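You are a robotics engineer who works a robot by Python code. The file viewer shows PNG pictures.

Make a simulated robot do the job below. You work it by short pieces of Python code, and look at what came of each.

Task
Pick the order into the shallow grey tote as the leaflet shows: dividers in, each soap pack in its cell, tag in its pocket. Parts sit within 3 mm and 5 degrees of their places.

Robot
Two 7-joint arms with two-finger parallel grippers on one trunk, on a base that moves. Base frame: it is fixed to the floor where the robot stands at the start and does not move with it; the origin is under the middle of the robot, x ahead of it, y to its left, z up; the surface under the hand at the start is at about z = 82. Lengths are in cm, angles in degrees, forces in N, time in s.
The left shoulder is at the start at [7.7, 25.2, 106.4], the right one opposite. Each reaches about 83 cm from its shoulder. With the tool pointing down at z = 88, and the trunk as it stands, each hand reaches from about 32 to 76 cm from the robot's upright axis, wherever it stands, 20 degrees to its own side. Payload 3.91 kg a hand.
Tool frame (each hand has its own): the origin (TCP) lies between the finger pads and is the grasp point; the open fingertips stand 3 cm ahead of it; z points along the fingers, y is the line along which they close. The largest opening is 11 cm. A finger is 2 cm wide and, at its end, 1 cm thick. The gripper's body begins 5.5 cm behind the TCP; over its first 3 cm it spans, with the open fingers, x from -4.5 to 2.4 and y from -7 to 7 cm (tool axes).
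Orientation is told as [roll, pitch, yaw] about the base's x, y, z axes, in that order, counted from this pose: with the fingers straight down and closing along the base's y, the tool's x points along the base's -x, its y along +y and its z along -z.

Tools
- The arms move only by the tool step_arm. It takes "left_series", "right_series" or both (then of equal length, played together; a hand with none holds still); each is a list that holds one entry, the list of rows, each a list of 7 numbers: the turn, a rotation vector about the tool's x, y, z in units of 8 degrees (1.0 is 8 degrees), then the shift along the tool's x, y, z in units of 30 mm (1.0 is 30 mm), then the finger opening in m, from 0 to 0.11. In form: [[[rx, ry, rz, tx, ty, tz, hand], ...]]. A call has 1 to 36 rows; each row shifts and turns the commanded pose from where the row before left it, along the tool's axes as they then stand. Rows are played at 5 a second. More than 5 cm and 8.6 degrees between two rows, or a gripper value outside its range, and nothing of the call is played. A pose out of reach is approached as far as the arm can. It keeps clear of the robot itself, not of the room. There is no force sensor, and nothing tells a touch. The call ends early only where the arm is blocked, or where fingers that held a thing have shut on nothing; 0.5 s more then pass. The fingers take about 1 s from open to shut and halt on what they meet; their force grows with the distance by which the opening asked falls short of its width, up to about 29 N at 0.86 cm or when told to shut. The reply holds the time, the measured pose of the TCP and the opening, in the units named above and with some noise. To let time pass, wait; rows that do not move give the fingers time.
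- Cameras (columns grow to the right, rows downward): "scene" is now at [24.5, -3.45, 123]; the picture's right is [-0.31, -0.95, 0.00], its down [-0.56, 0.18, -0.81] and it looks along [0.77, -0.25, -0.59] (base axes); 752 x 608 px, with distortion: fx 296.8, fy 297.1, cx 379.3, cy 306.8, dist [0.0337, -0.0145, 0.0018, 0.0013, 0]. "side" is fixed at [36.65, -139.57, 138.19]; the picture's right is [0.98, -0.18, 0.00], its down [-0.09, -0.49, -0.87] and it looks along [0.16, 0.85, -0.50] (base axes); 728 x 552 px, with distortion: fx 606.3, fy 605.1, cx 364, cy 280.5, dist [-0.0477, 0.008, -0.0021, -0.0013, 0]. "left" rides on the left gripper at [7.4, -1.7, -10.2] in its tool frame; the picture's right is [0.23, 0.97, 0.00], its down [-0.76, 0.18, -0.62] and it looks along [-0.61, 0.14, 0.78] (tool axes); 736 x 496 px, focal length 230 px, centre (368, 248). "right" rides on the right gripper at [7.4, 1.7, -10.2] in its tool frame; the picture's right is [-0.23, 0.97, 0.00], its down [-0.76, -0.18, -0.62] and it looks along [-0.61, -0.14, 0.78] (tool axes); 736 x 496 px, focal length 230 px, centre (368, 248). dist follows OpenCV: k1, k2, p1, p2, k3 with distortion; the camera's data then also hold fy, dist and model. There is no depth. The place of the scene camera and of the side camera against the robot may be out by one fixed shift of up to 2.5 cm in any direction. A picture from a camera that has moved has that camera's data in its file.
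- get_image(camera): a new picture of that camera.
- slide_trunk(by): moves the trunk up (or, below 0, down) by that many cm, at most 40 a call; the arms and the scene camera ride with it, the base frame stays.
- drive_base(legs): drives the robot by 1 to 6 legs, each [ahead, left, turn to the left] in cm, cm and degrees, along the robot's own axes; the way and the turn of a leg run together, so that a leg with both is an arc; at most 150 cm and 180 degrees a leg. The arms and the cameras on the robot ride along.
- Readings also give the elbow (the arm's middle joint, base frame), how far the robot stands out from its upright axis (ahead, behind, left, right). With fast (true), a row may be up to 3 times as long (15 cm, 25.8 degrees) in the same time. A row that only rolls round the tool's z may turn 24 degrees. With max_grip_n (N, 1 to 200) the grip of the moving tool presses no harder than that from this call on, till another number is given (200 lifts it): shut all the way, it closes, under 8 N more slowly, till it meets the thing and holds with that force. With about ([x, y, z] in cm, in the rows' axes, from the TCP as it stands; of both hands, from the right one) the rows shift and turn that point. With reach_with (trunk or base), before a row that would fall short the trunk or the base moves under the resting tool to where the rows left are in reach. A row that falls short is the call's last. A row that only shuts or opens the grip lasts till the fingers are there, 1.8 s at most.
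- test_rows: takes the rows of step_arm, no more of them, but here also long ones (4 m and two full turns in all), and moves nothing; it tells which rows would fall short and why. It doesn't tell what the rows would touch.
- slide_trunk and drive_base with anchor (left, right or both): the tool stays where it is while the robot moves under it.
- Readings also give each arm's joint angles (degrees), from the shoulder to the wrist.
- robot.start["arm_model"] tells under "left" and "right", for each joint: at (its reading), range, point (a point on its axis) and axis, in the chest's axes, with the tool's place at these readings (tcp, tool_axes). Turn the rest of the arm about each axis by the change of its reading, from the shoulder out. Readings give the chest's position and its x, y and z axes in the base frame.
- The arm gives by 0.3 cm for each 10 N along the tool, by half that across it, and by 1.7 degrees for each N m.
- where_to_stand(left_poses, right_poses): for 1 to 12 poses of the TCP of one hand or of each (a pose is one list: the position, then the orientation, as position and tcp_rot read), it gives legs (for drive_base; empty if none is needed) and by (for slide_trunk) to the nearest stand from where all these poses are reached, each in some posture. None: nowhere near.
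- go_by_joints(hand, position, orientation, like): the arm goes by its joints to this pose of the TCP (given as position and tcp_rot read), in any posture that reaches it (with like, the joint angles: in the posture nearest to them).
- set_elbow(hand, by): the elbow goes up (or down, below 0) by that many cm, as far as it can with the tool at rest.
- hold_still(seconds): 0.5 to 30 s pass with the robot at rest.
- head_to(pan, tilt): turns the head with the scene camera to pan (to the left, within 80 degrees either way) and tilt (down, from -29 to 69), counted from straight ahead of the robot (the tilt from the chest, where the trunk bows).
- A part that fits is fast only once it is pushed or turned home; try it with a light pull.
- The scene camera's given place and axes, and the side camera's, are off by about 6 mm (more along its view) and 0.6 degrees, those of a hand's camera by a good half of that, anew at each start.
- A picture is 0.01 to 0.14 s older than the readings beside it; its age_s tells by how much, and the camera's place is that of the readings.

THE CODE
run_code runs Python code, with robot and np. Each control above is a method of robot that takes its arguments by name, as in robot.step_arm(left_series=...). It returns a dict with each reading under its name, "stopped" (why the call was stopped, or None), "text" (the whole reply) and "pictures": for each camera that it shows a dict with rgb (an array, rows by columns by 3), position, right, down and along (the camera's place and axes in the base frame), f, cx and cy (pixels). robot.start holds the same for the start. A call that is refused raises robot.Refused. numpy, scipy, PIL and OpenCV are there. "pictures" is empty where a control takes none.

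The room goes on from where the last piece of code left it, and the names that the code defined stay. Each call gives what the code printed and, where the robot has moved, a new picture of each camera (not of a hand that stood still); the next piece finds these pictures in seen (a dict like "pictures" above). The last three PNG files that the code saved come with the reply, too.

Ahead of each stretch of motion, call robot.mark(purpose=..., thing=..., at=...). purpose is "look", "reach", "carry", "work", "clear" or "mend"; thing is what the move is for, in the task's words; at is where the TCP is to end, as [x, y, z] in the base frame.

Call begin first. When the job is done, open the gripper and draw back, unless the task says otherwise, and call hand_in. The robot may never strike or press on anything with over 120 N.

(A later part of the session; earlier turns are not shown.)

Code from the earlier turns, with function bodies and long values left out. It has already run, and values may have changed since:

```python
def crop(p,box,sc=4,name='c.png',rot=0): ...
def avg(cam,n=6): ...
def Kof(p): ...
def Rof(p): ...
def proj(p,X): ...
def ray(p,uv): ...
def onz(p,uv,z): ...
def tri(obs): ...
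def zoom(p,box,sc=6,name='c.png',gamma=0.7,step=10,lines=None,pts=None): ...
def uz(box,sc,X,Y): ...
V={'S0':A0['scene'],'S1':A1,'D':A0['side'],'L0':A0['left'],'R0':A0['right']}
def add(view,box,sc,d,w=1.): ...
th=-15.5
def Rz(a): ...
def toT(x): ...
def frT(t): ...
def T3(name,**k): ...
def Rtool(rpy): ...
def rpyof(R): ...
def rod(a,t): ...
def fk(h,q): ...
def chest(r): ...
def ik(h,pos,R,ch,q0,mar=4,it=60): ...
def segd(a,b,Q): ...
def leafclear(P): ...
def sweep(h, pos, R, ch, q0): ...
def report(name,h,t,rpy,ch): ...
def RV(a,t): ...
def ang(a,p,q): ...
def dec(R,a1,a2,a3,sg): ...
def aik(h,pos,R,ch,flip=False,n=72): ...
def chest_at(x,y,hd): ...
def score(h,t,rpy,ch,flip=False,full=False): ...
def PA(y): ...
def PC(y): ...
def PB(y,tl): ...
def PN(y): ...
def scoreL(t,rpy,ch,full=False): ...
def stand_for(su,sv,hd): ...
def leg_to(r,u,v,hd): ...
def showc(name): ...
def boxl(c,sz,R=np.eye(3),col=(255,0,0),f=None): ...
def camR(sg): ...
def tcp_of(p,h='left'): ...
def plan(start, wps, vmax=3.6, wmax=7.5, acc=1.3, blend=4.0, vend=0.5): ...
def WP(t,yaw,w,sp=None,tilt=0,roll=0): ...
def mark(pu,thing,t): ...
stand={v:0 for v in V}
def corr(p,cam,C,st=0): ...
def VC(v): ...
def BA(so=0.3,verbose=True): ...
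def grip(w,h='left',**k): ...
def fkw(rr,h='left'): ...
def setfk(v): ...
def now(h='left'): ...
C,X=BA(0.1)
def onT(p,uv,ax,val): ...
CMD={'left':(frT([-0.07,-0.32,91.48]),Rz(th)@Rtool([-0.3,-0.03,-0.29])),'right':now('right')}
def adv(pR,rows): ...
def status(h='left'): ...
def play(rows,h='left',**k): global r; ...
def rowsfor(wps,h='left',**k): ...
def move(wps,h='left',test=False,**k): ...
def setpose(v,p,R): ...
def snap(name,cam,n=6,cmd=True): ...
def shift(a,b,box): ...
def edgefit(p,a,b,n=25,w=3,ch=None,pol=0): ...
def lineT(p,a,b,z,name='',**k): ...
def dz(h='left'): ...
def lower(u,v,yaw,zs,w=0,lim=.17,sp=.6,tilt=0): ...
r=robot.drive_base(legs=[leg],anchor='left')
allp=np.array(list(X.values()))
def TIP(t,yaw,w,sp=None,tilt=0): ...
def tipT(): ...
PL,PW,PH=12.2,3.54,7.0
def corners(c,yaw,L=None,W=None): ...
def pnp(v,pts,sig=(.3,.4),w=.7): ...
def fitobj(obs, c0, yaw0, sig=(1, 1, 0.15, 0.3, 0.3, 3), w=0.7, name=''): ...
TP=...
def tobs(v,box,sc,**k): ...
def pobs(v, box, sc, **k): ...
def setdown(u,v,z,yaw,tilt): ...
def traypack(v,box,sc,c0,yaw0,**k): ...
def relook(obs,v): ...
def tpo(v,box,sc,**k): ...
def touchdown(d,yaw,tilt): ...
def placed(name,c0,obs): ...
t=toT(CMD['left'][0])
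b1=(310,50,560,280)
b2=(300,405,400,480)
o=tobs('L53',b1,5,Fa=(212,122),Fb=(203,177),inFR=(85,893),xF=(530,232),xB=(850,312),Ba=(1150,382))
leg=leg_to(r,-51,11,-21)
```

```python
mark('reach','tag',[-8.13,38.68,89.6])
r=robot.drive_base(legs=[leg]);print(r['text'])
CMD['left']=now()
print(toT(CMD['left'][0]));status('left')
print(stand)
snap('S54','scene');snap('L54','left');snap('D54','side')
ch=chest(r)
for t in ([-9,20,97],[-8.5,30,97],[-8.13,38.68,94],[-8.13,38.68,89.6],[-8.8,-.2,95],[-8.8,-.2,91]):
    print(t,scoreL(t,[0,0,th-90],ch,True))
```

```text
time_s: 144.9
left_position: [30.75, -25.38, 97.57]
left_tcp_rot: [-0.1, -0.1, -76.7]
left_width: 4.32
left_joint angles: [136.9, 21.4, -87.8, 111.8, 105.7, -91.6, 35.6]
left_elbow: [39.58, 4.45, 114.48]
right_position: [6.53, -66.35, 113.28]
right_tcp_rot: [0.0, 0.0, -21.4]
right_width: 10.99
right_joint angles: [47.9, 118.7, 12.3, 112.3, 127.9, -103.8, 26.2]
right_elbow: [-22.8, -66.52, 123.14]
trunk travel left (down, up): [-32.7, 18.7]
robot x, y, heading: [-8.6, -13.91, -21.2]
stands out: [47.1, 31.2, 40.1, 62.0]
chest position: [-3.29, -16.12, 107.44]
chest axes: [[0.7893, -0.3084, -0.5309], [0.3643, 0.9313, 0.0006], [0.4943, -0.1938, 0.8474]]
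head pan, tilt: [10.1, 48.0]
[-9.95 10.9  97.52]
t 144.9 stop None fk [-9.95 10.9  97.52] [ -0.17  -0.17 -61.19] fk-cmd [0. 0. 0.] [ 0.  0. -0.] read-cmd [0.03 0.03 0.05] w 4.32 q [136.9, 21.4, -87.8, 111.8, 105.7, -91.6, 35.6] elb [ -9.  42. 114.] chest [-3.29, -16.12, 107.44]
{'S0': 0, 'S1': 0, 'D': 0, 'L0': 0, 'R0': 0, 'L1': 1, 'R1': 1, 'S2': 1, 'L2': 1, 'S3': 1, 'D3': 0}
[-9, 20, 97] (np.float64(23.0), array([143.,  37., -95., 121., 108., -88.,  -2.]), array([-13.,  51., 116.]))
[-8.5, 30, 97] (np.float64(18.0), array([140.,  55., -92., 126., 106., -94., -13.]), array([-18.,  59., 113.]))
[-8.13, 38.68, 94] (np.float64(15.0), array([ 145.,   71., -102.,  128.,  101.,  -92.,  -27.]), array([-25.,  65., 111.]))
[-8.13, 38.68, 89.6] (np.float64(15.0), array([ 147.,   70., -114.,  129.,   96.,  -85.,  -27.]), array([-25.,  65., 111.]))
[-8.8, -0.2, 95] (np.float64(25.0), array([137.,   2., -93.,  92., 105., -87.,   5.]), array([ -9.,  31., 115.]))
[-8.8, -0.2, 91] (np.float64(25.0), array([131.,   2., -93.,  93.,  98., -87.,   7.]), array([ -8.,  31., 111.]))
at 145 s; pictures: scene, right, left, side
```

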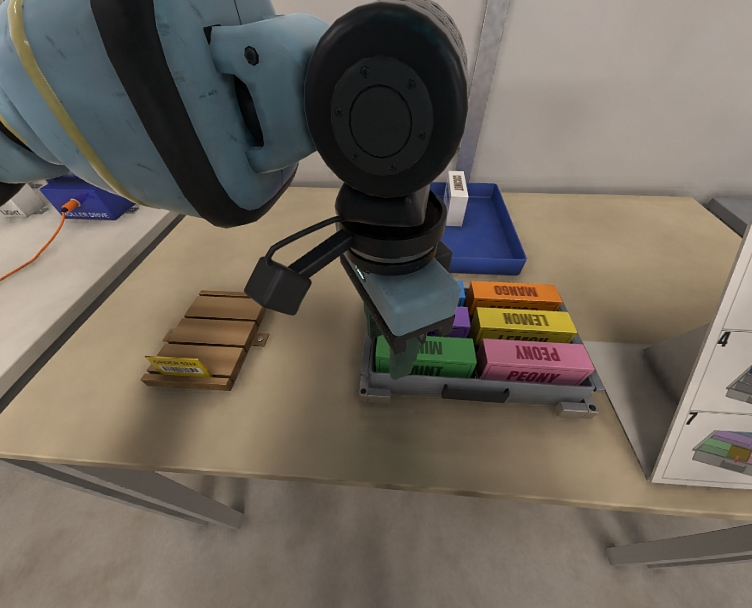

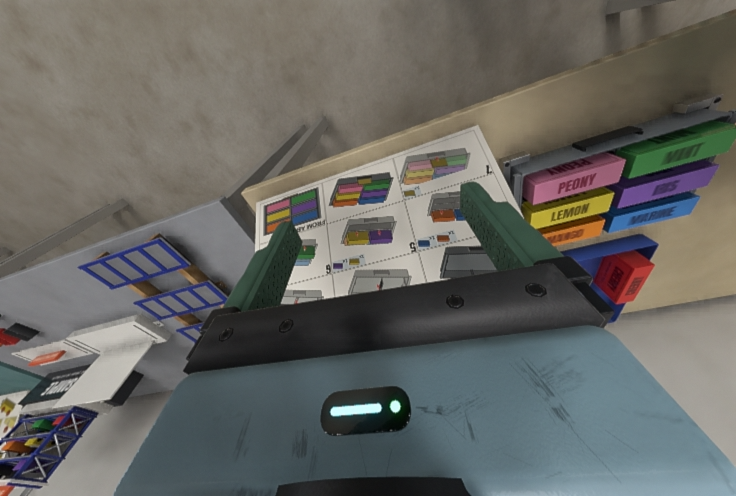

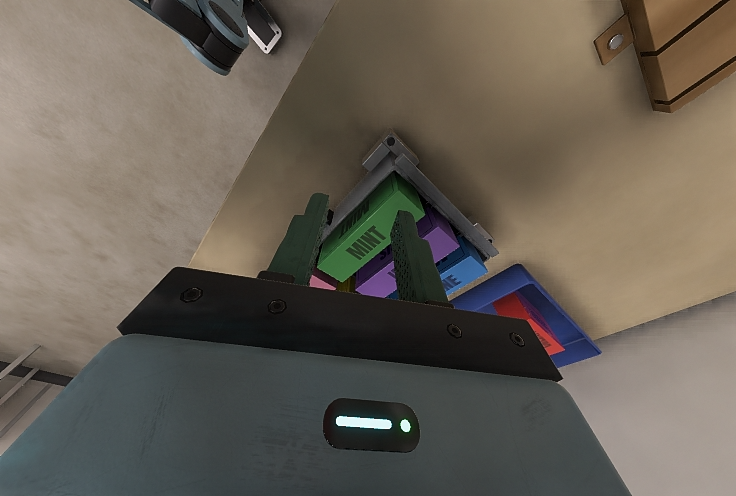

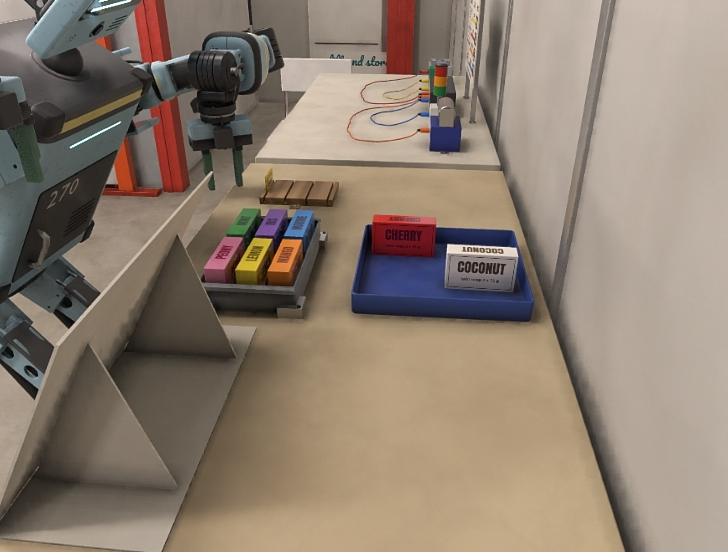

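```python
tagp=[frT(a) for a in [(-8.13,42.15,88.09),(-8.13,35.21,88.07),(-8.13,42.15,83.8),(-8.13,35.21,83.8)]]
zoom(VC('S54'),(130,320,280,400),8,'a.png',gamma=.8,pts=np.array(tagp+[X['rsR'],X['rFL']]))
bf=(250,180,470,320)
zoom(VC('L53'),bf,6,'b.png',gamma=.6)
zoom(VC('L54'),(340,0,736,290),3,'c.png',gamma=.7,pts=allp)
move([WP([-8.13,38.68,95],-90,2.4),WP([-8.13,38.68,92.4],-90,2.4)],test=True)
```

```text
11 every row is in reach
at 145 s; pictures: scene, side, a.png, b.png, c.png
```

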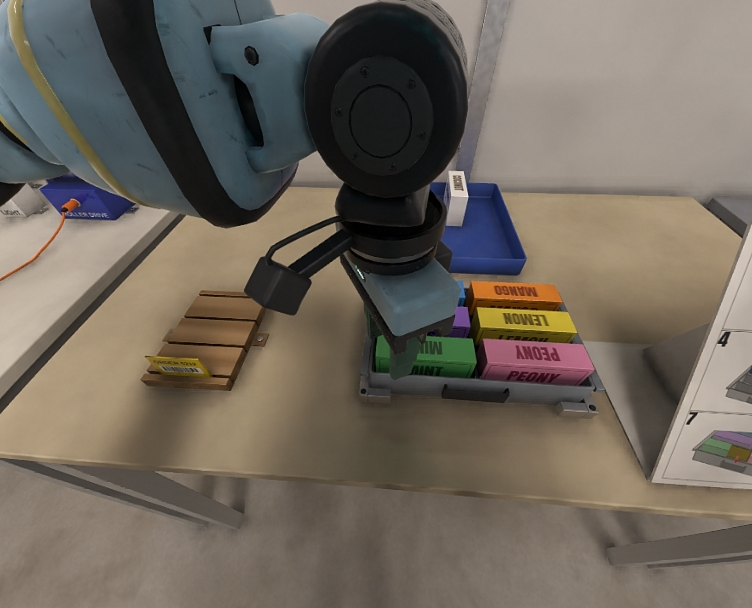

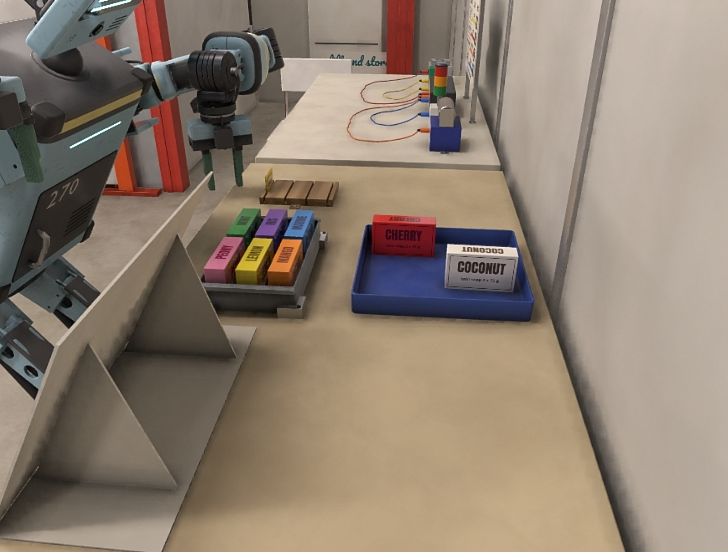

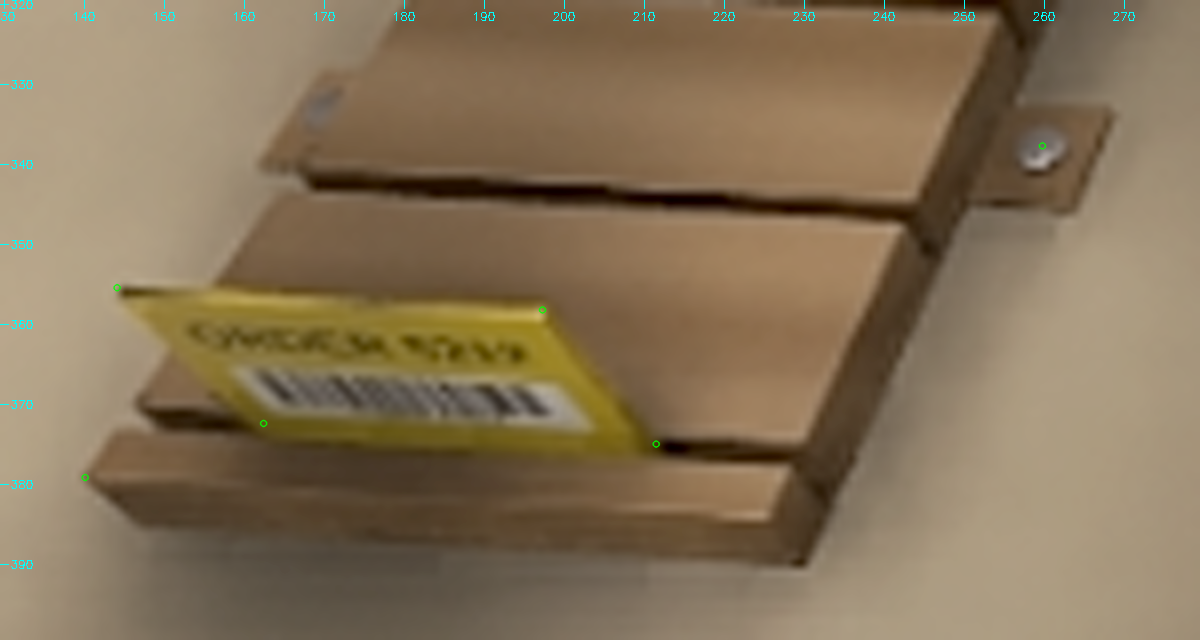

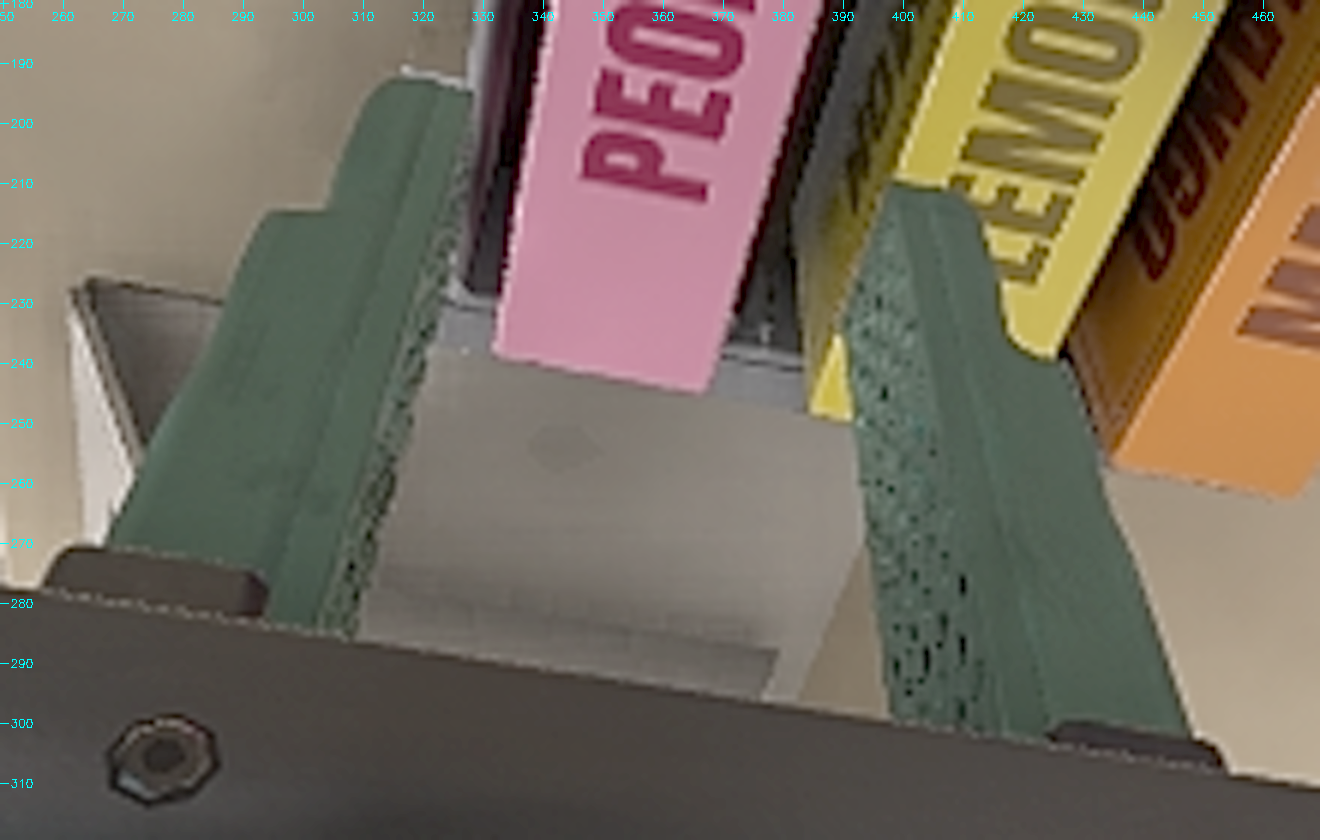

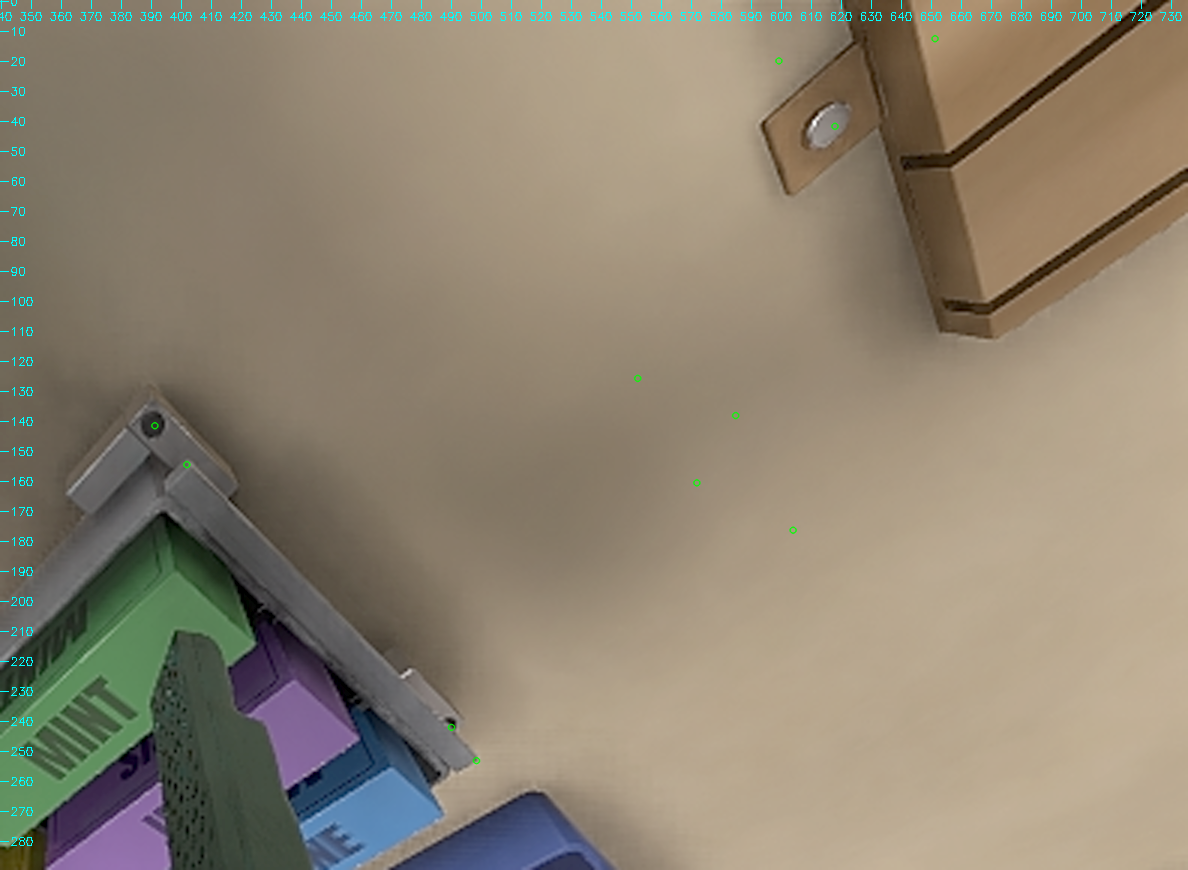

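```python
def ontool(v,uv,ax,val):
    p=VC(v);p0,R0=tcp_of(V[v]);d=ray(p,uv)@R0;o=(p['position']-p0)@R0;return o+d*(val-o[ax])/d[ax]
for q in [(890,183),(945,188),(970,205),(990,260),(1003,335),(1030,358),(1060,362),(1085,430),(1100,490),(1130,550),(1192,737),(980,730),(472,92),(385,82),(362,100),(330,185),(322,210),(268,213),(108,540),(318,630)]:
    print(q,ontool('L53',uz(bf,6,*q),0,1.0))
move([WP([-8.13,38.68,96],-90,2.4),WP([-8.13,38.68,92.3],-90,2.4)],blend=3)
snap('L55','left');snap('S55','scene')
b1=(230,60,530,300)
zoom(VC('L55'),b1,4,'a.png',gamma=.8,pts=np.array(tagp+[X['rsR'],X['rsL'],X['rFL']]))
```

```text
(890, 183) [1.   2.23 2.87]
(945, 188) [1.   2.87 3.02]
(970, 205) [1.   3.11 2.75]
(990, 260) [1.   3.16 1.69]
(1003, 335) [1.   3.07 0.37]
(1030, 358) [1.   3.28 0.07]
(1060, 362) [1.   3.58 0.1 ]
(1085, 430) [ 1.    3.61 -0.87]
(1100, 490) [ 1.    3.57 -1.66]
(1130, 550) [ 1.    3.66 -2.34]
(1192, 737) [ 1.    3.66 -4.15]
(980, 730) [ 1.    2.09 -4.37]
(472, 92) [ 1.   -2.25  2.95]
(385, 82) [ 1.   -3.11  2.78]
(362, 100) [ 1.   -3.24  2.31]
(330, 185) [ 1.   -3.2   0.66]
(322, 210) [ 1.   -3.18  0.24]
(268, 213) [ 1.   -3.59  0.04]
(108, 540) [ 1.   -3.59 -3.93]
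(318, 630) [ 1.   -2.19 -4.39]
t 147.4 stop None fk [-8.01 38.84 92.25] [  0.08  -0.06 -89.76] fk-cmd [ 0.12  0.16 -0.05] [-0.06 -0.08  0.24] read-cmd [0.11 0.14 0.07] w 2.44 q [128.4, 71.5, -87.2, 128.6, 97.0, -95.5, -26.4] elb [-25.  65. 108.] chest [-3.08, -16.09, 107.35]
at 147 s; pictures: scene, left, side, a.png
```

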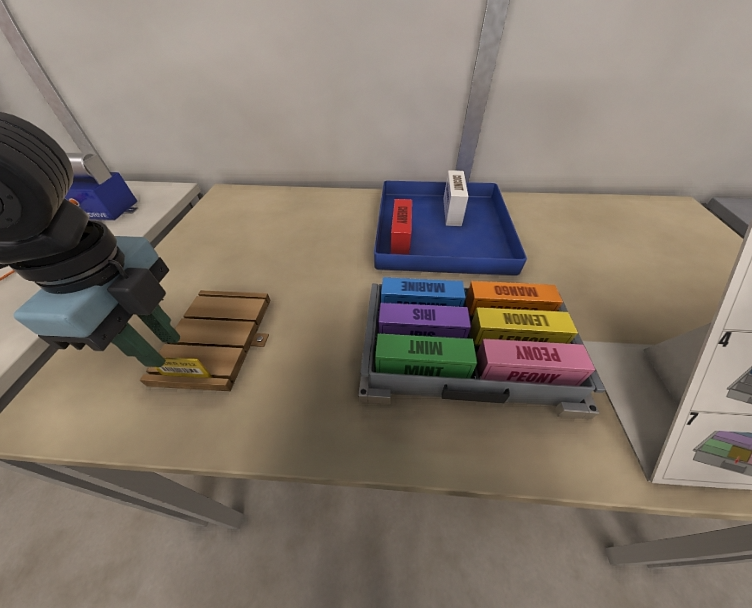

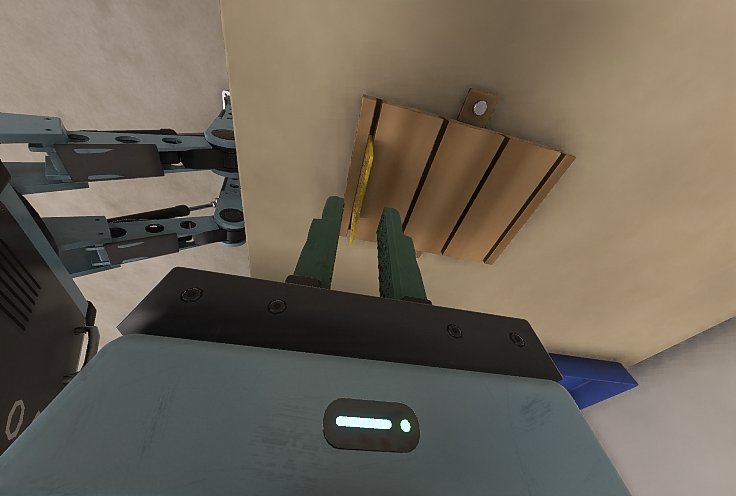

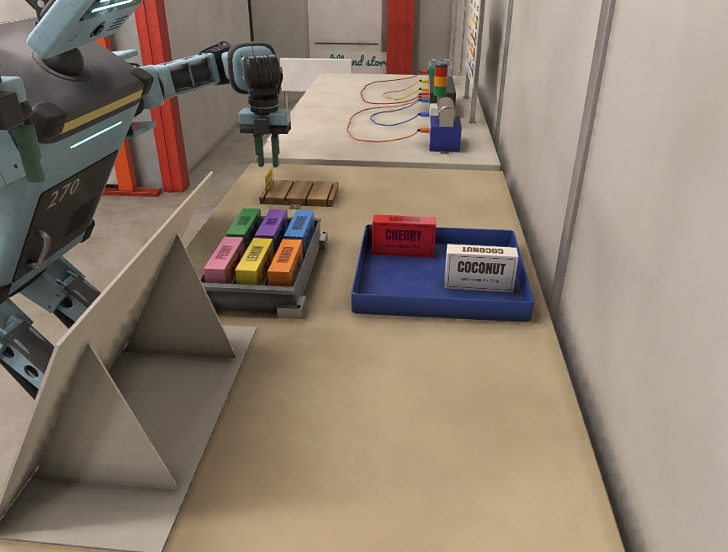

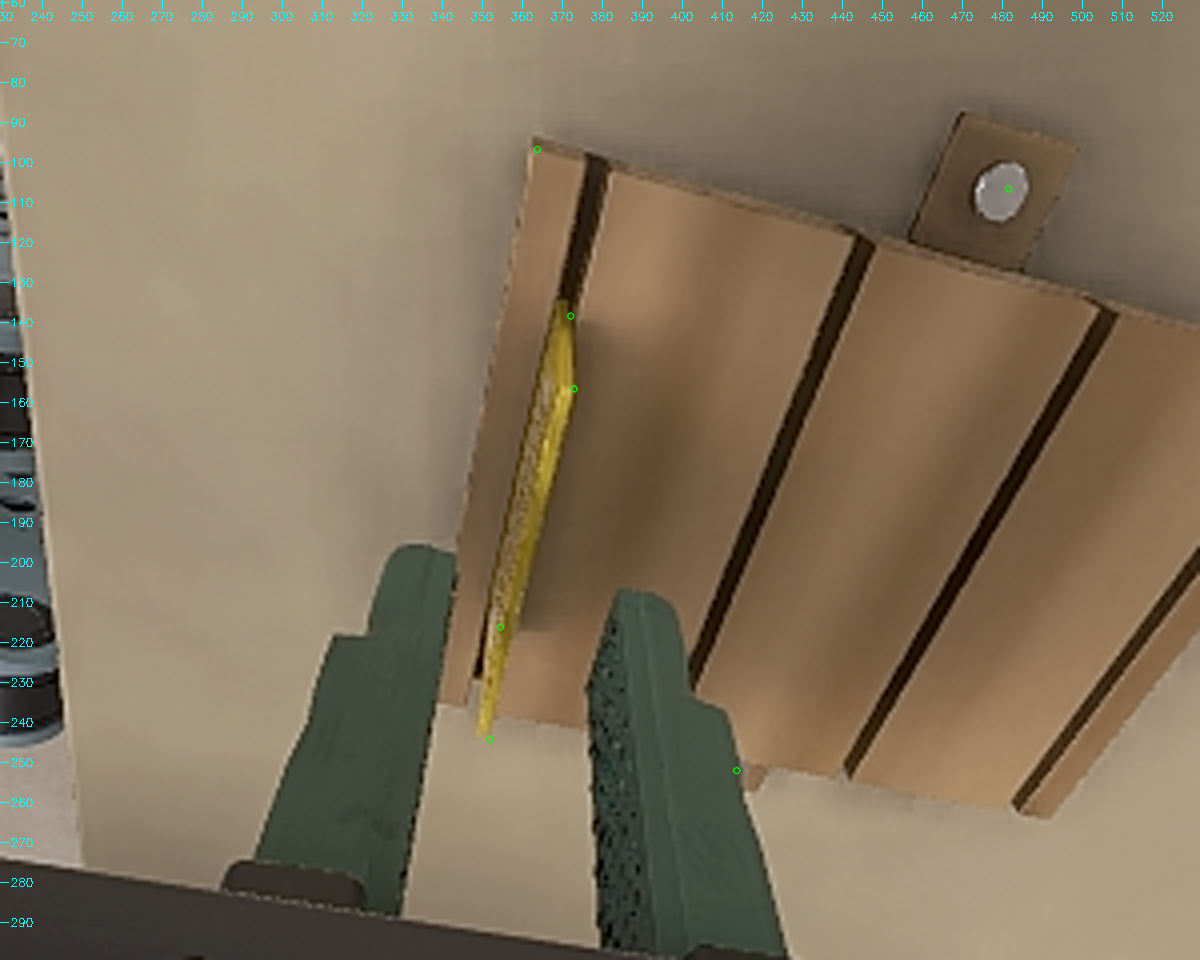

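```python
b2=(335,125,395,185);b3=(325,200,385,260)
zoom(VC('L55'),b2,14,'a.png',gamma=.9)
zoom(VC('L55'),b3,14,'b.png',gamma=.9)
for q in [(566,390),(483,738)]: print(onT(VC('L55'),uz(b1,4,*q),2,88.08))
pp,RR=pnp('L55',[(X['rsL'],uz(b1,4,1002,192)),(X['rFL'],uz(b1,4,531,149)),(X['tTL'],uz(b1,4,566,390)),(X['tTR'],uz(b1,4,483,738))])
print(toT(X['tTL']),toT(X['tTR']))
```

```text
[-8.24 42.1  88.08]
[-8.26 35.21 88.08]
pnp delta [ 0.12  0.05  0.03 -0.07  0.05  0.19] res [-0.1 -0.2 -0.   0.2  0.1 -0.2  0.   0.2]
[-8.13 42.15 88.09] [-8.13 35.21 88.07]
at 147 s; pictures: a.png, b.png
```

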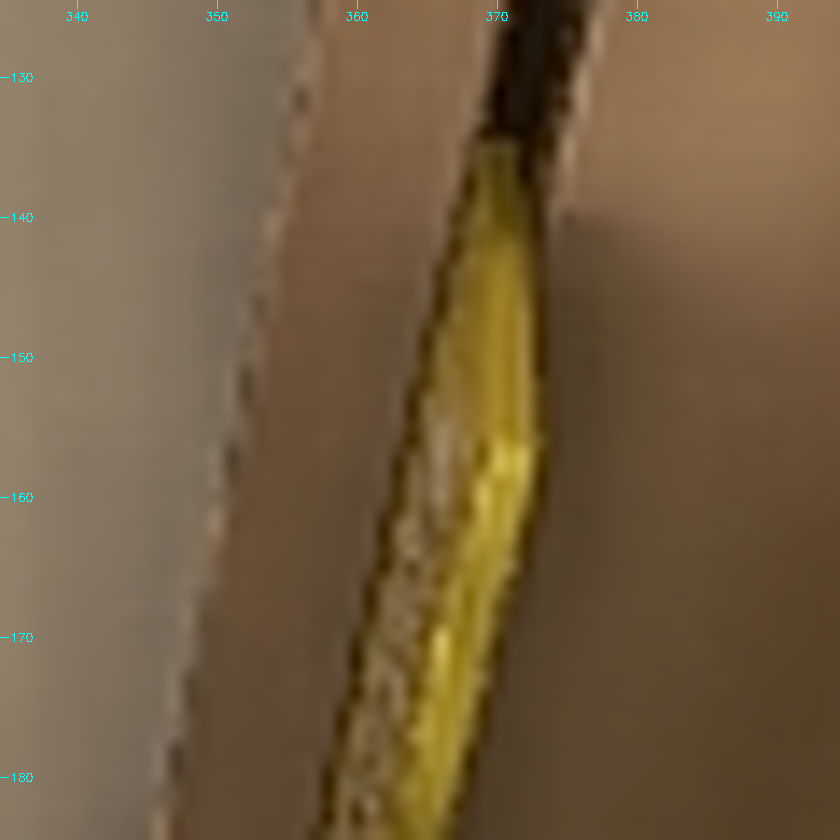

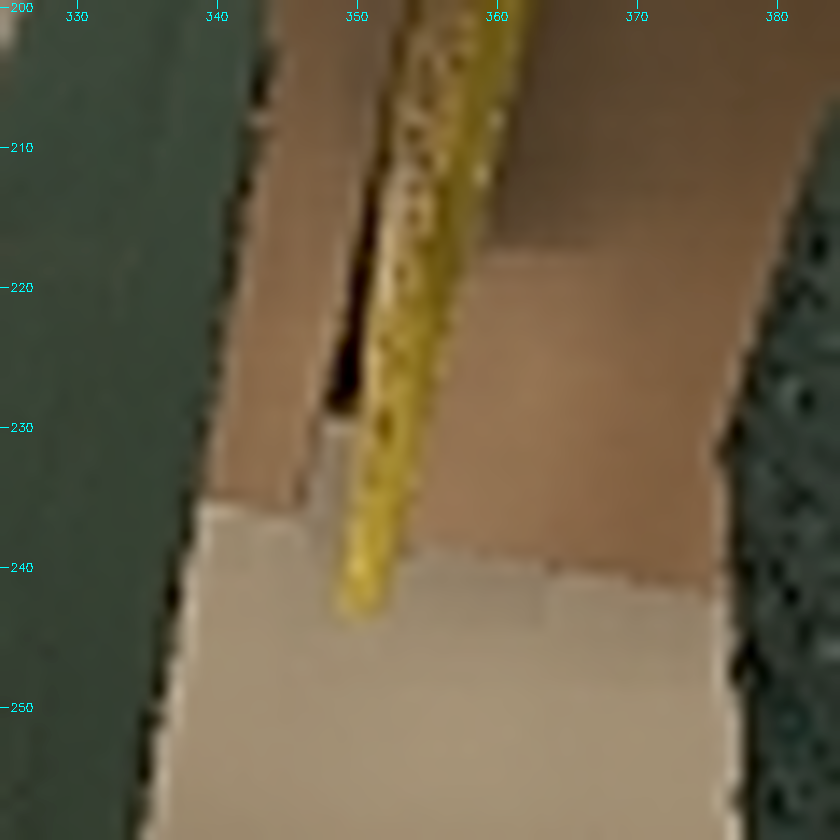

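```python
print(onT(VC('L55'),uz(b2,14,500,215),2,83.8),onT(VC('L55'),uz(b2,14,530,100),2,83.8))
play(rowsfor([WP([-8.22,38.655,89.45],-90.17,1.8,1.3)])+[[0,0,0,0,0,0,0.0]])
snap('L56','left');snap('S56','scene')
zoom(VC('L56'),(280,60,480,300),5,'a.png',gamma=.8)
zoom(VC('S56'),(110,320,260,400),8,'b.png',gamma=.8)
```

```text
[-8.25 42.02 83.8 ] [-8.23 42.61 83.8 ]
t 149.1 stop None fk [-8.02 38.79 89.34] [ -0.04  -0.05 -90.24] fk-cmd [ 0.2   0.14 -0.11] [-0.05  0.04 -0.07] read-cmd [0.18 0.08 0.04] w 0.16 q [124.7, 71.8, -88.8, 129.2, 93.0, -92.3, -26.9] elb [-24.  65. 107.] chest [-3.08, -16.1, 107.35]
at 149 s; pictures: scene, left, side, a.png, b.png
```

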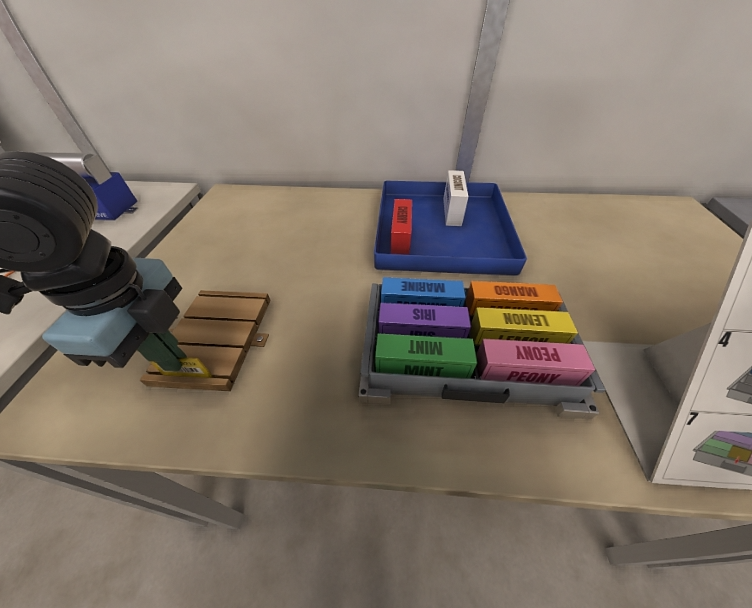

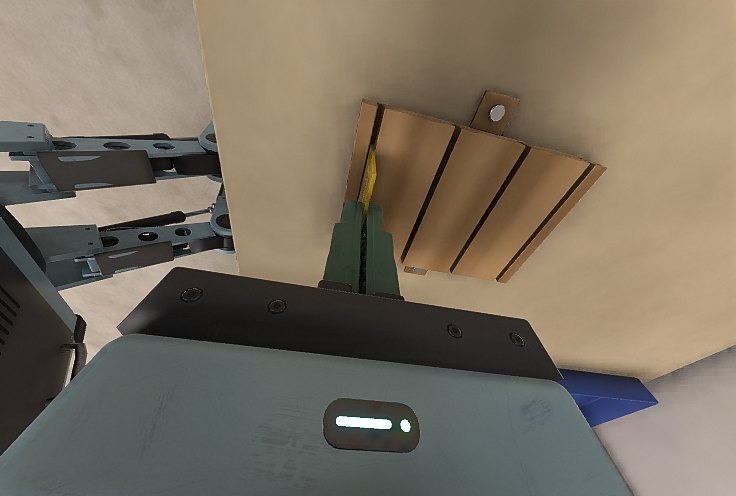

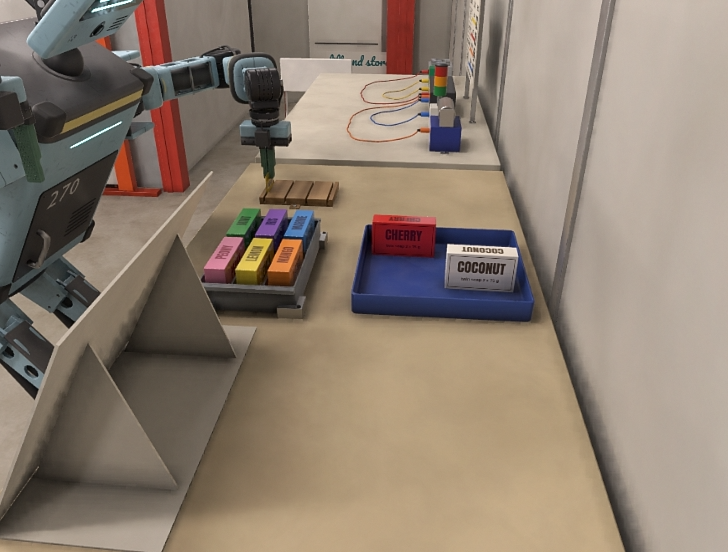

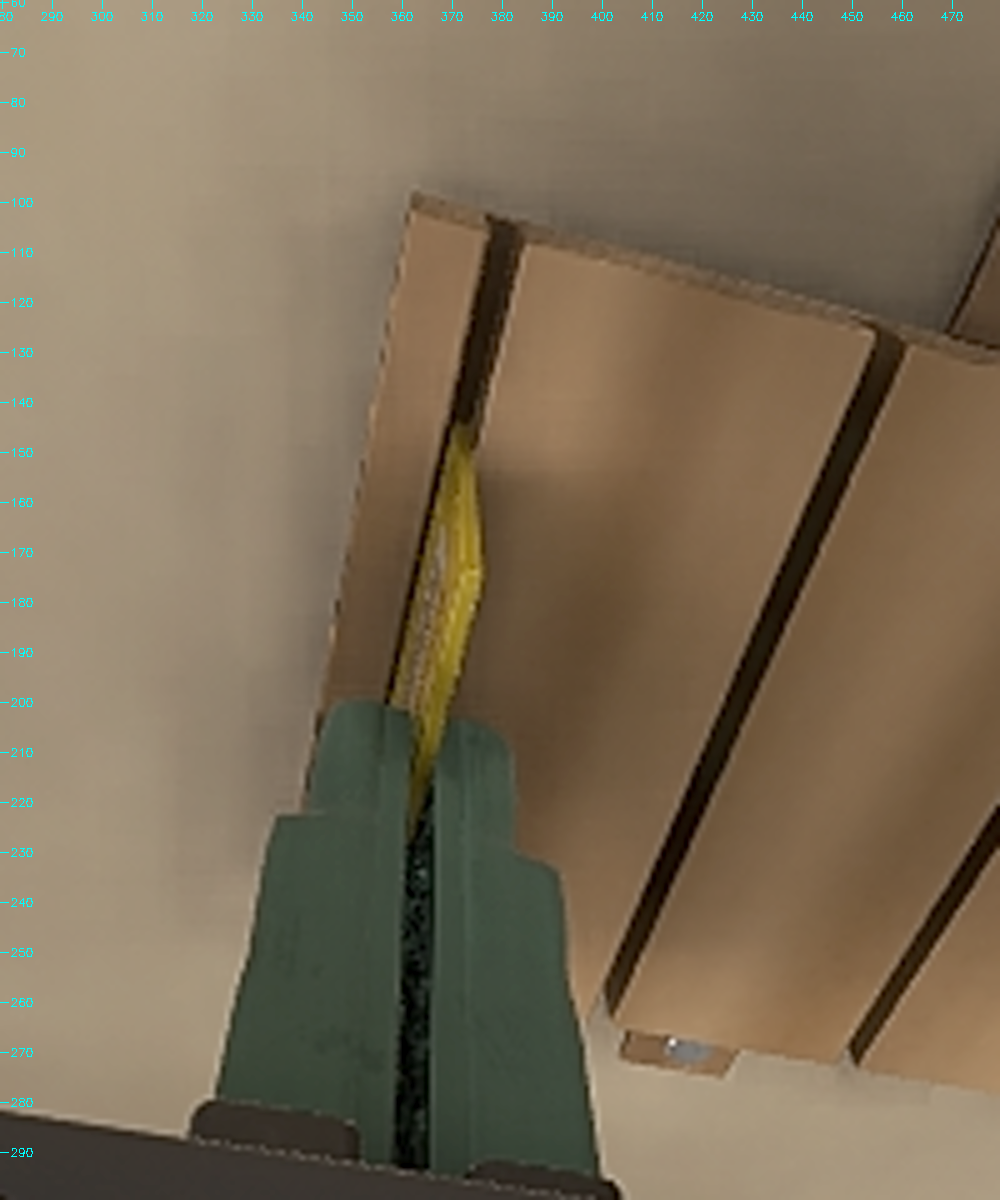

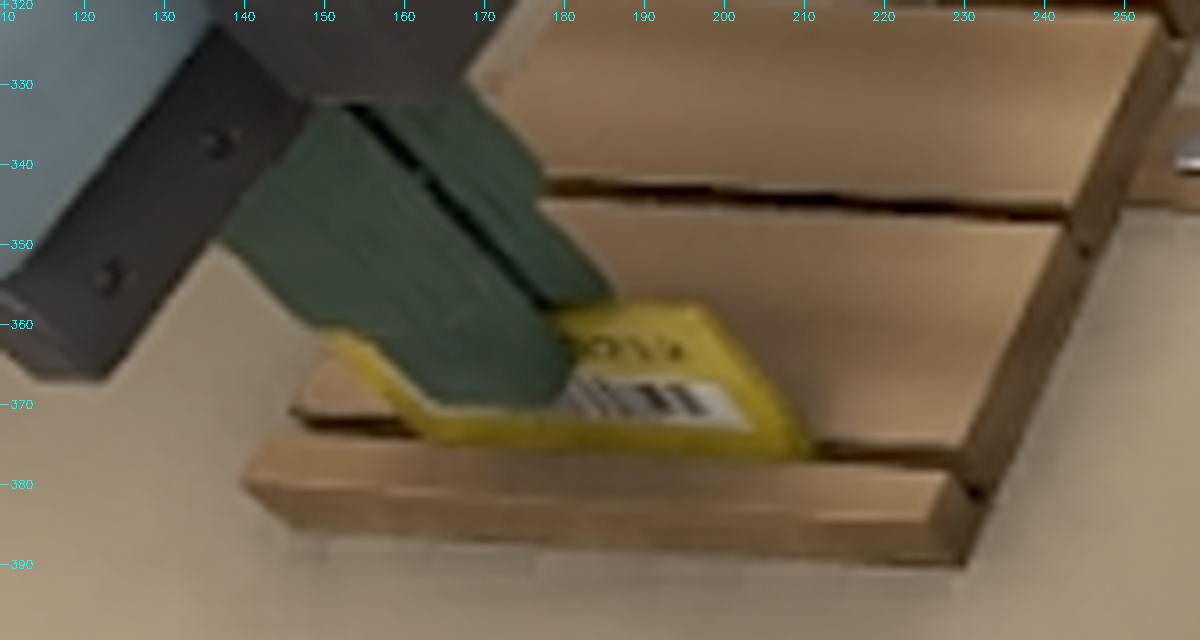

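```python
mark('carry','tag',[-8.8,-.2,90.8])
move([WP([-8.22,38.655,91.5],-90.17,0,1.2),WP([-8.22,38.655,95.6],-90.17,0),WP([-9.7,14,95.8],-90.3,0),WP([-8.85,-.2,95.3],-90.35,0,2.5),WP([-8.85,-.2,94.5],-90.35,0,.8)],blend=[.1,2,6,.4],vend=.4)
snap('L57','left');snap('S57','scene');snap('R57','right',cmd=False)
zoom(VC('L57'),(290,70,470,270),6,'a.png',gamma=.55)
zoom(VC('S57'),(420,330,540,420),10,'b.png',gamma=.6)
zoom(VC('R57'),(550,100,690,200),9,'c.png',gamma=.6)
```

```text
t 153.1 stop None fk [-8.82 -0.13 94.48] [ -0.05  -0.04 -90.3 ] fk-cmd [ 0.03  0.07 -0.02] [-0.04  0.05  0.05] read-cmd [ 0.3   0.08 -0.18] w 0.16 q [132.7, 2.3, -88.7, 92.5, 100.5, -91.2, 6.0] elb [ -8.  31. 112.] chest [-3.16, -16.07, 107.25]
at 153 s; pictures: scene, left, side, a.png, b.png, c.png
```

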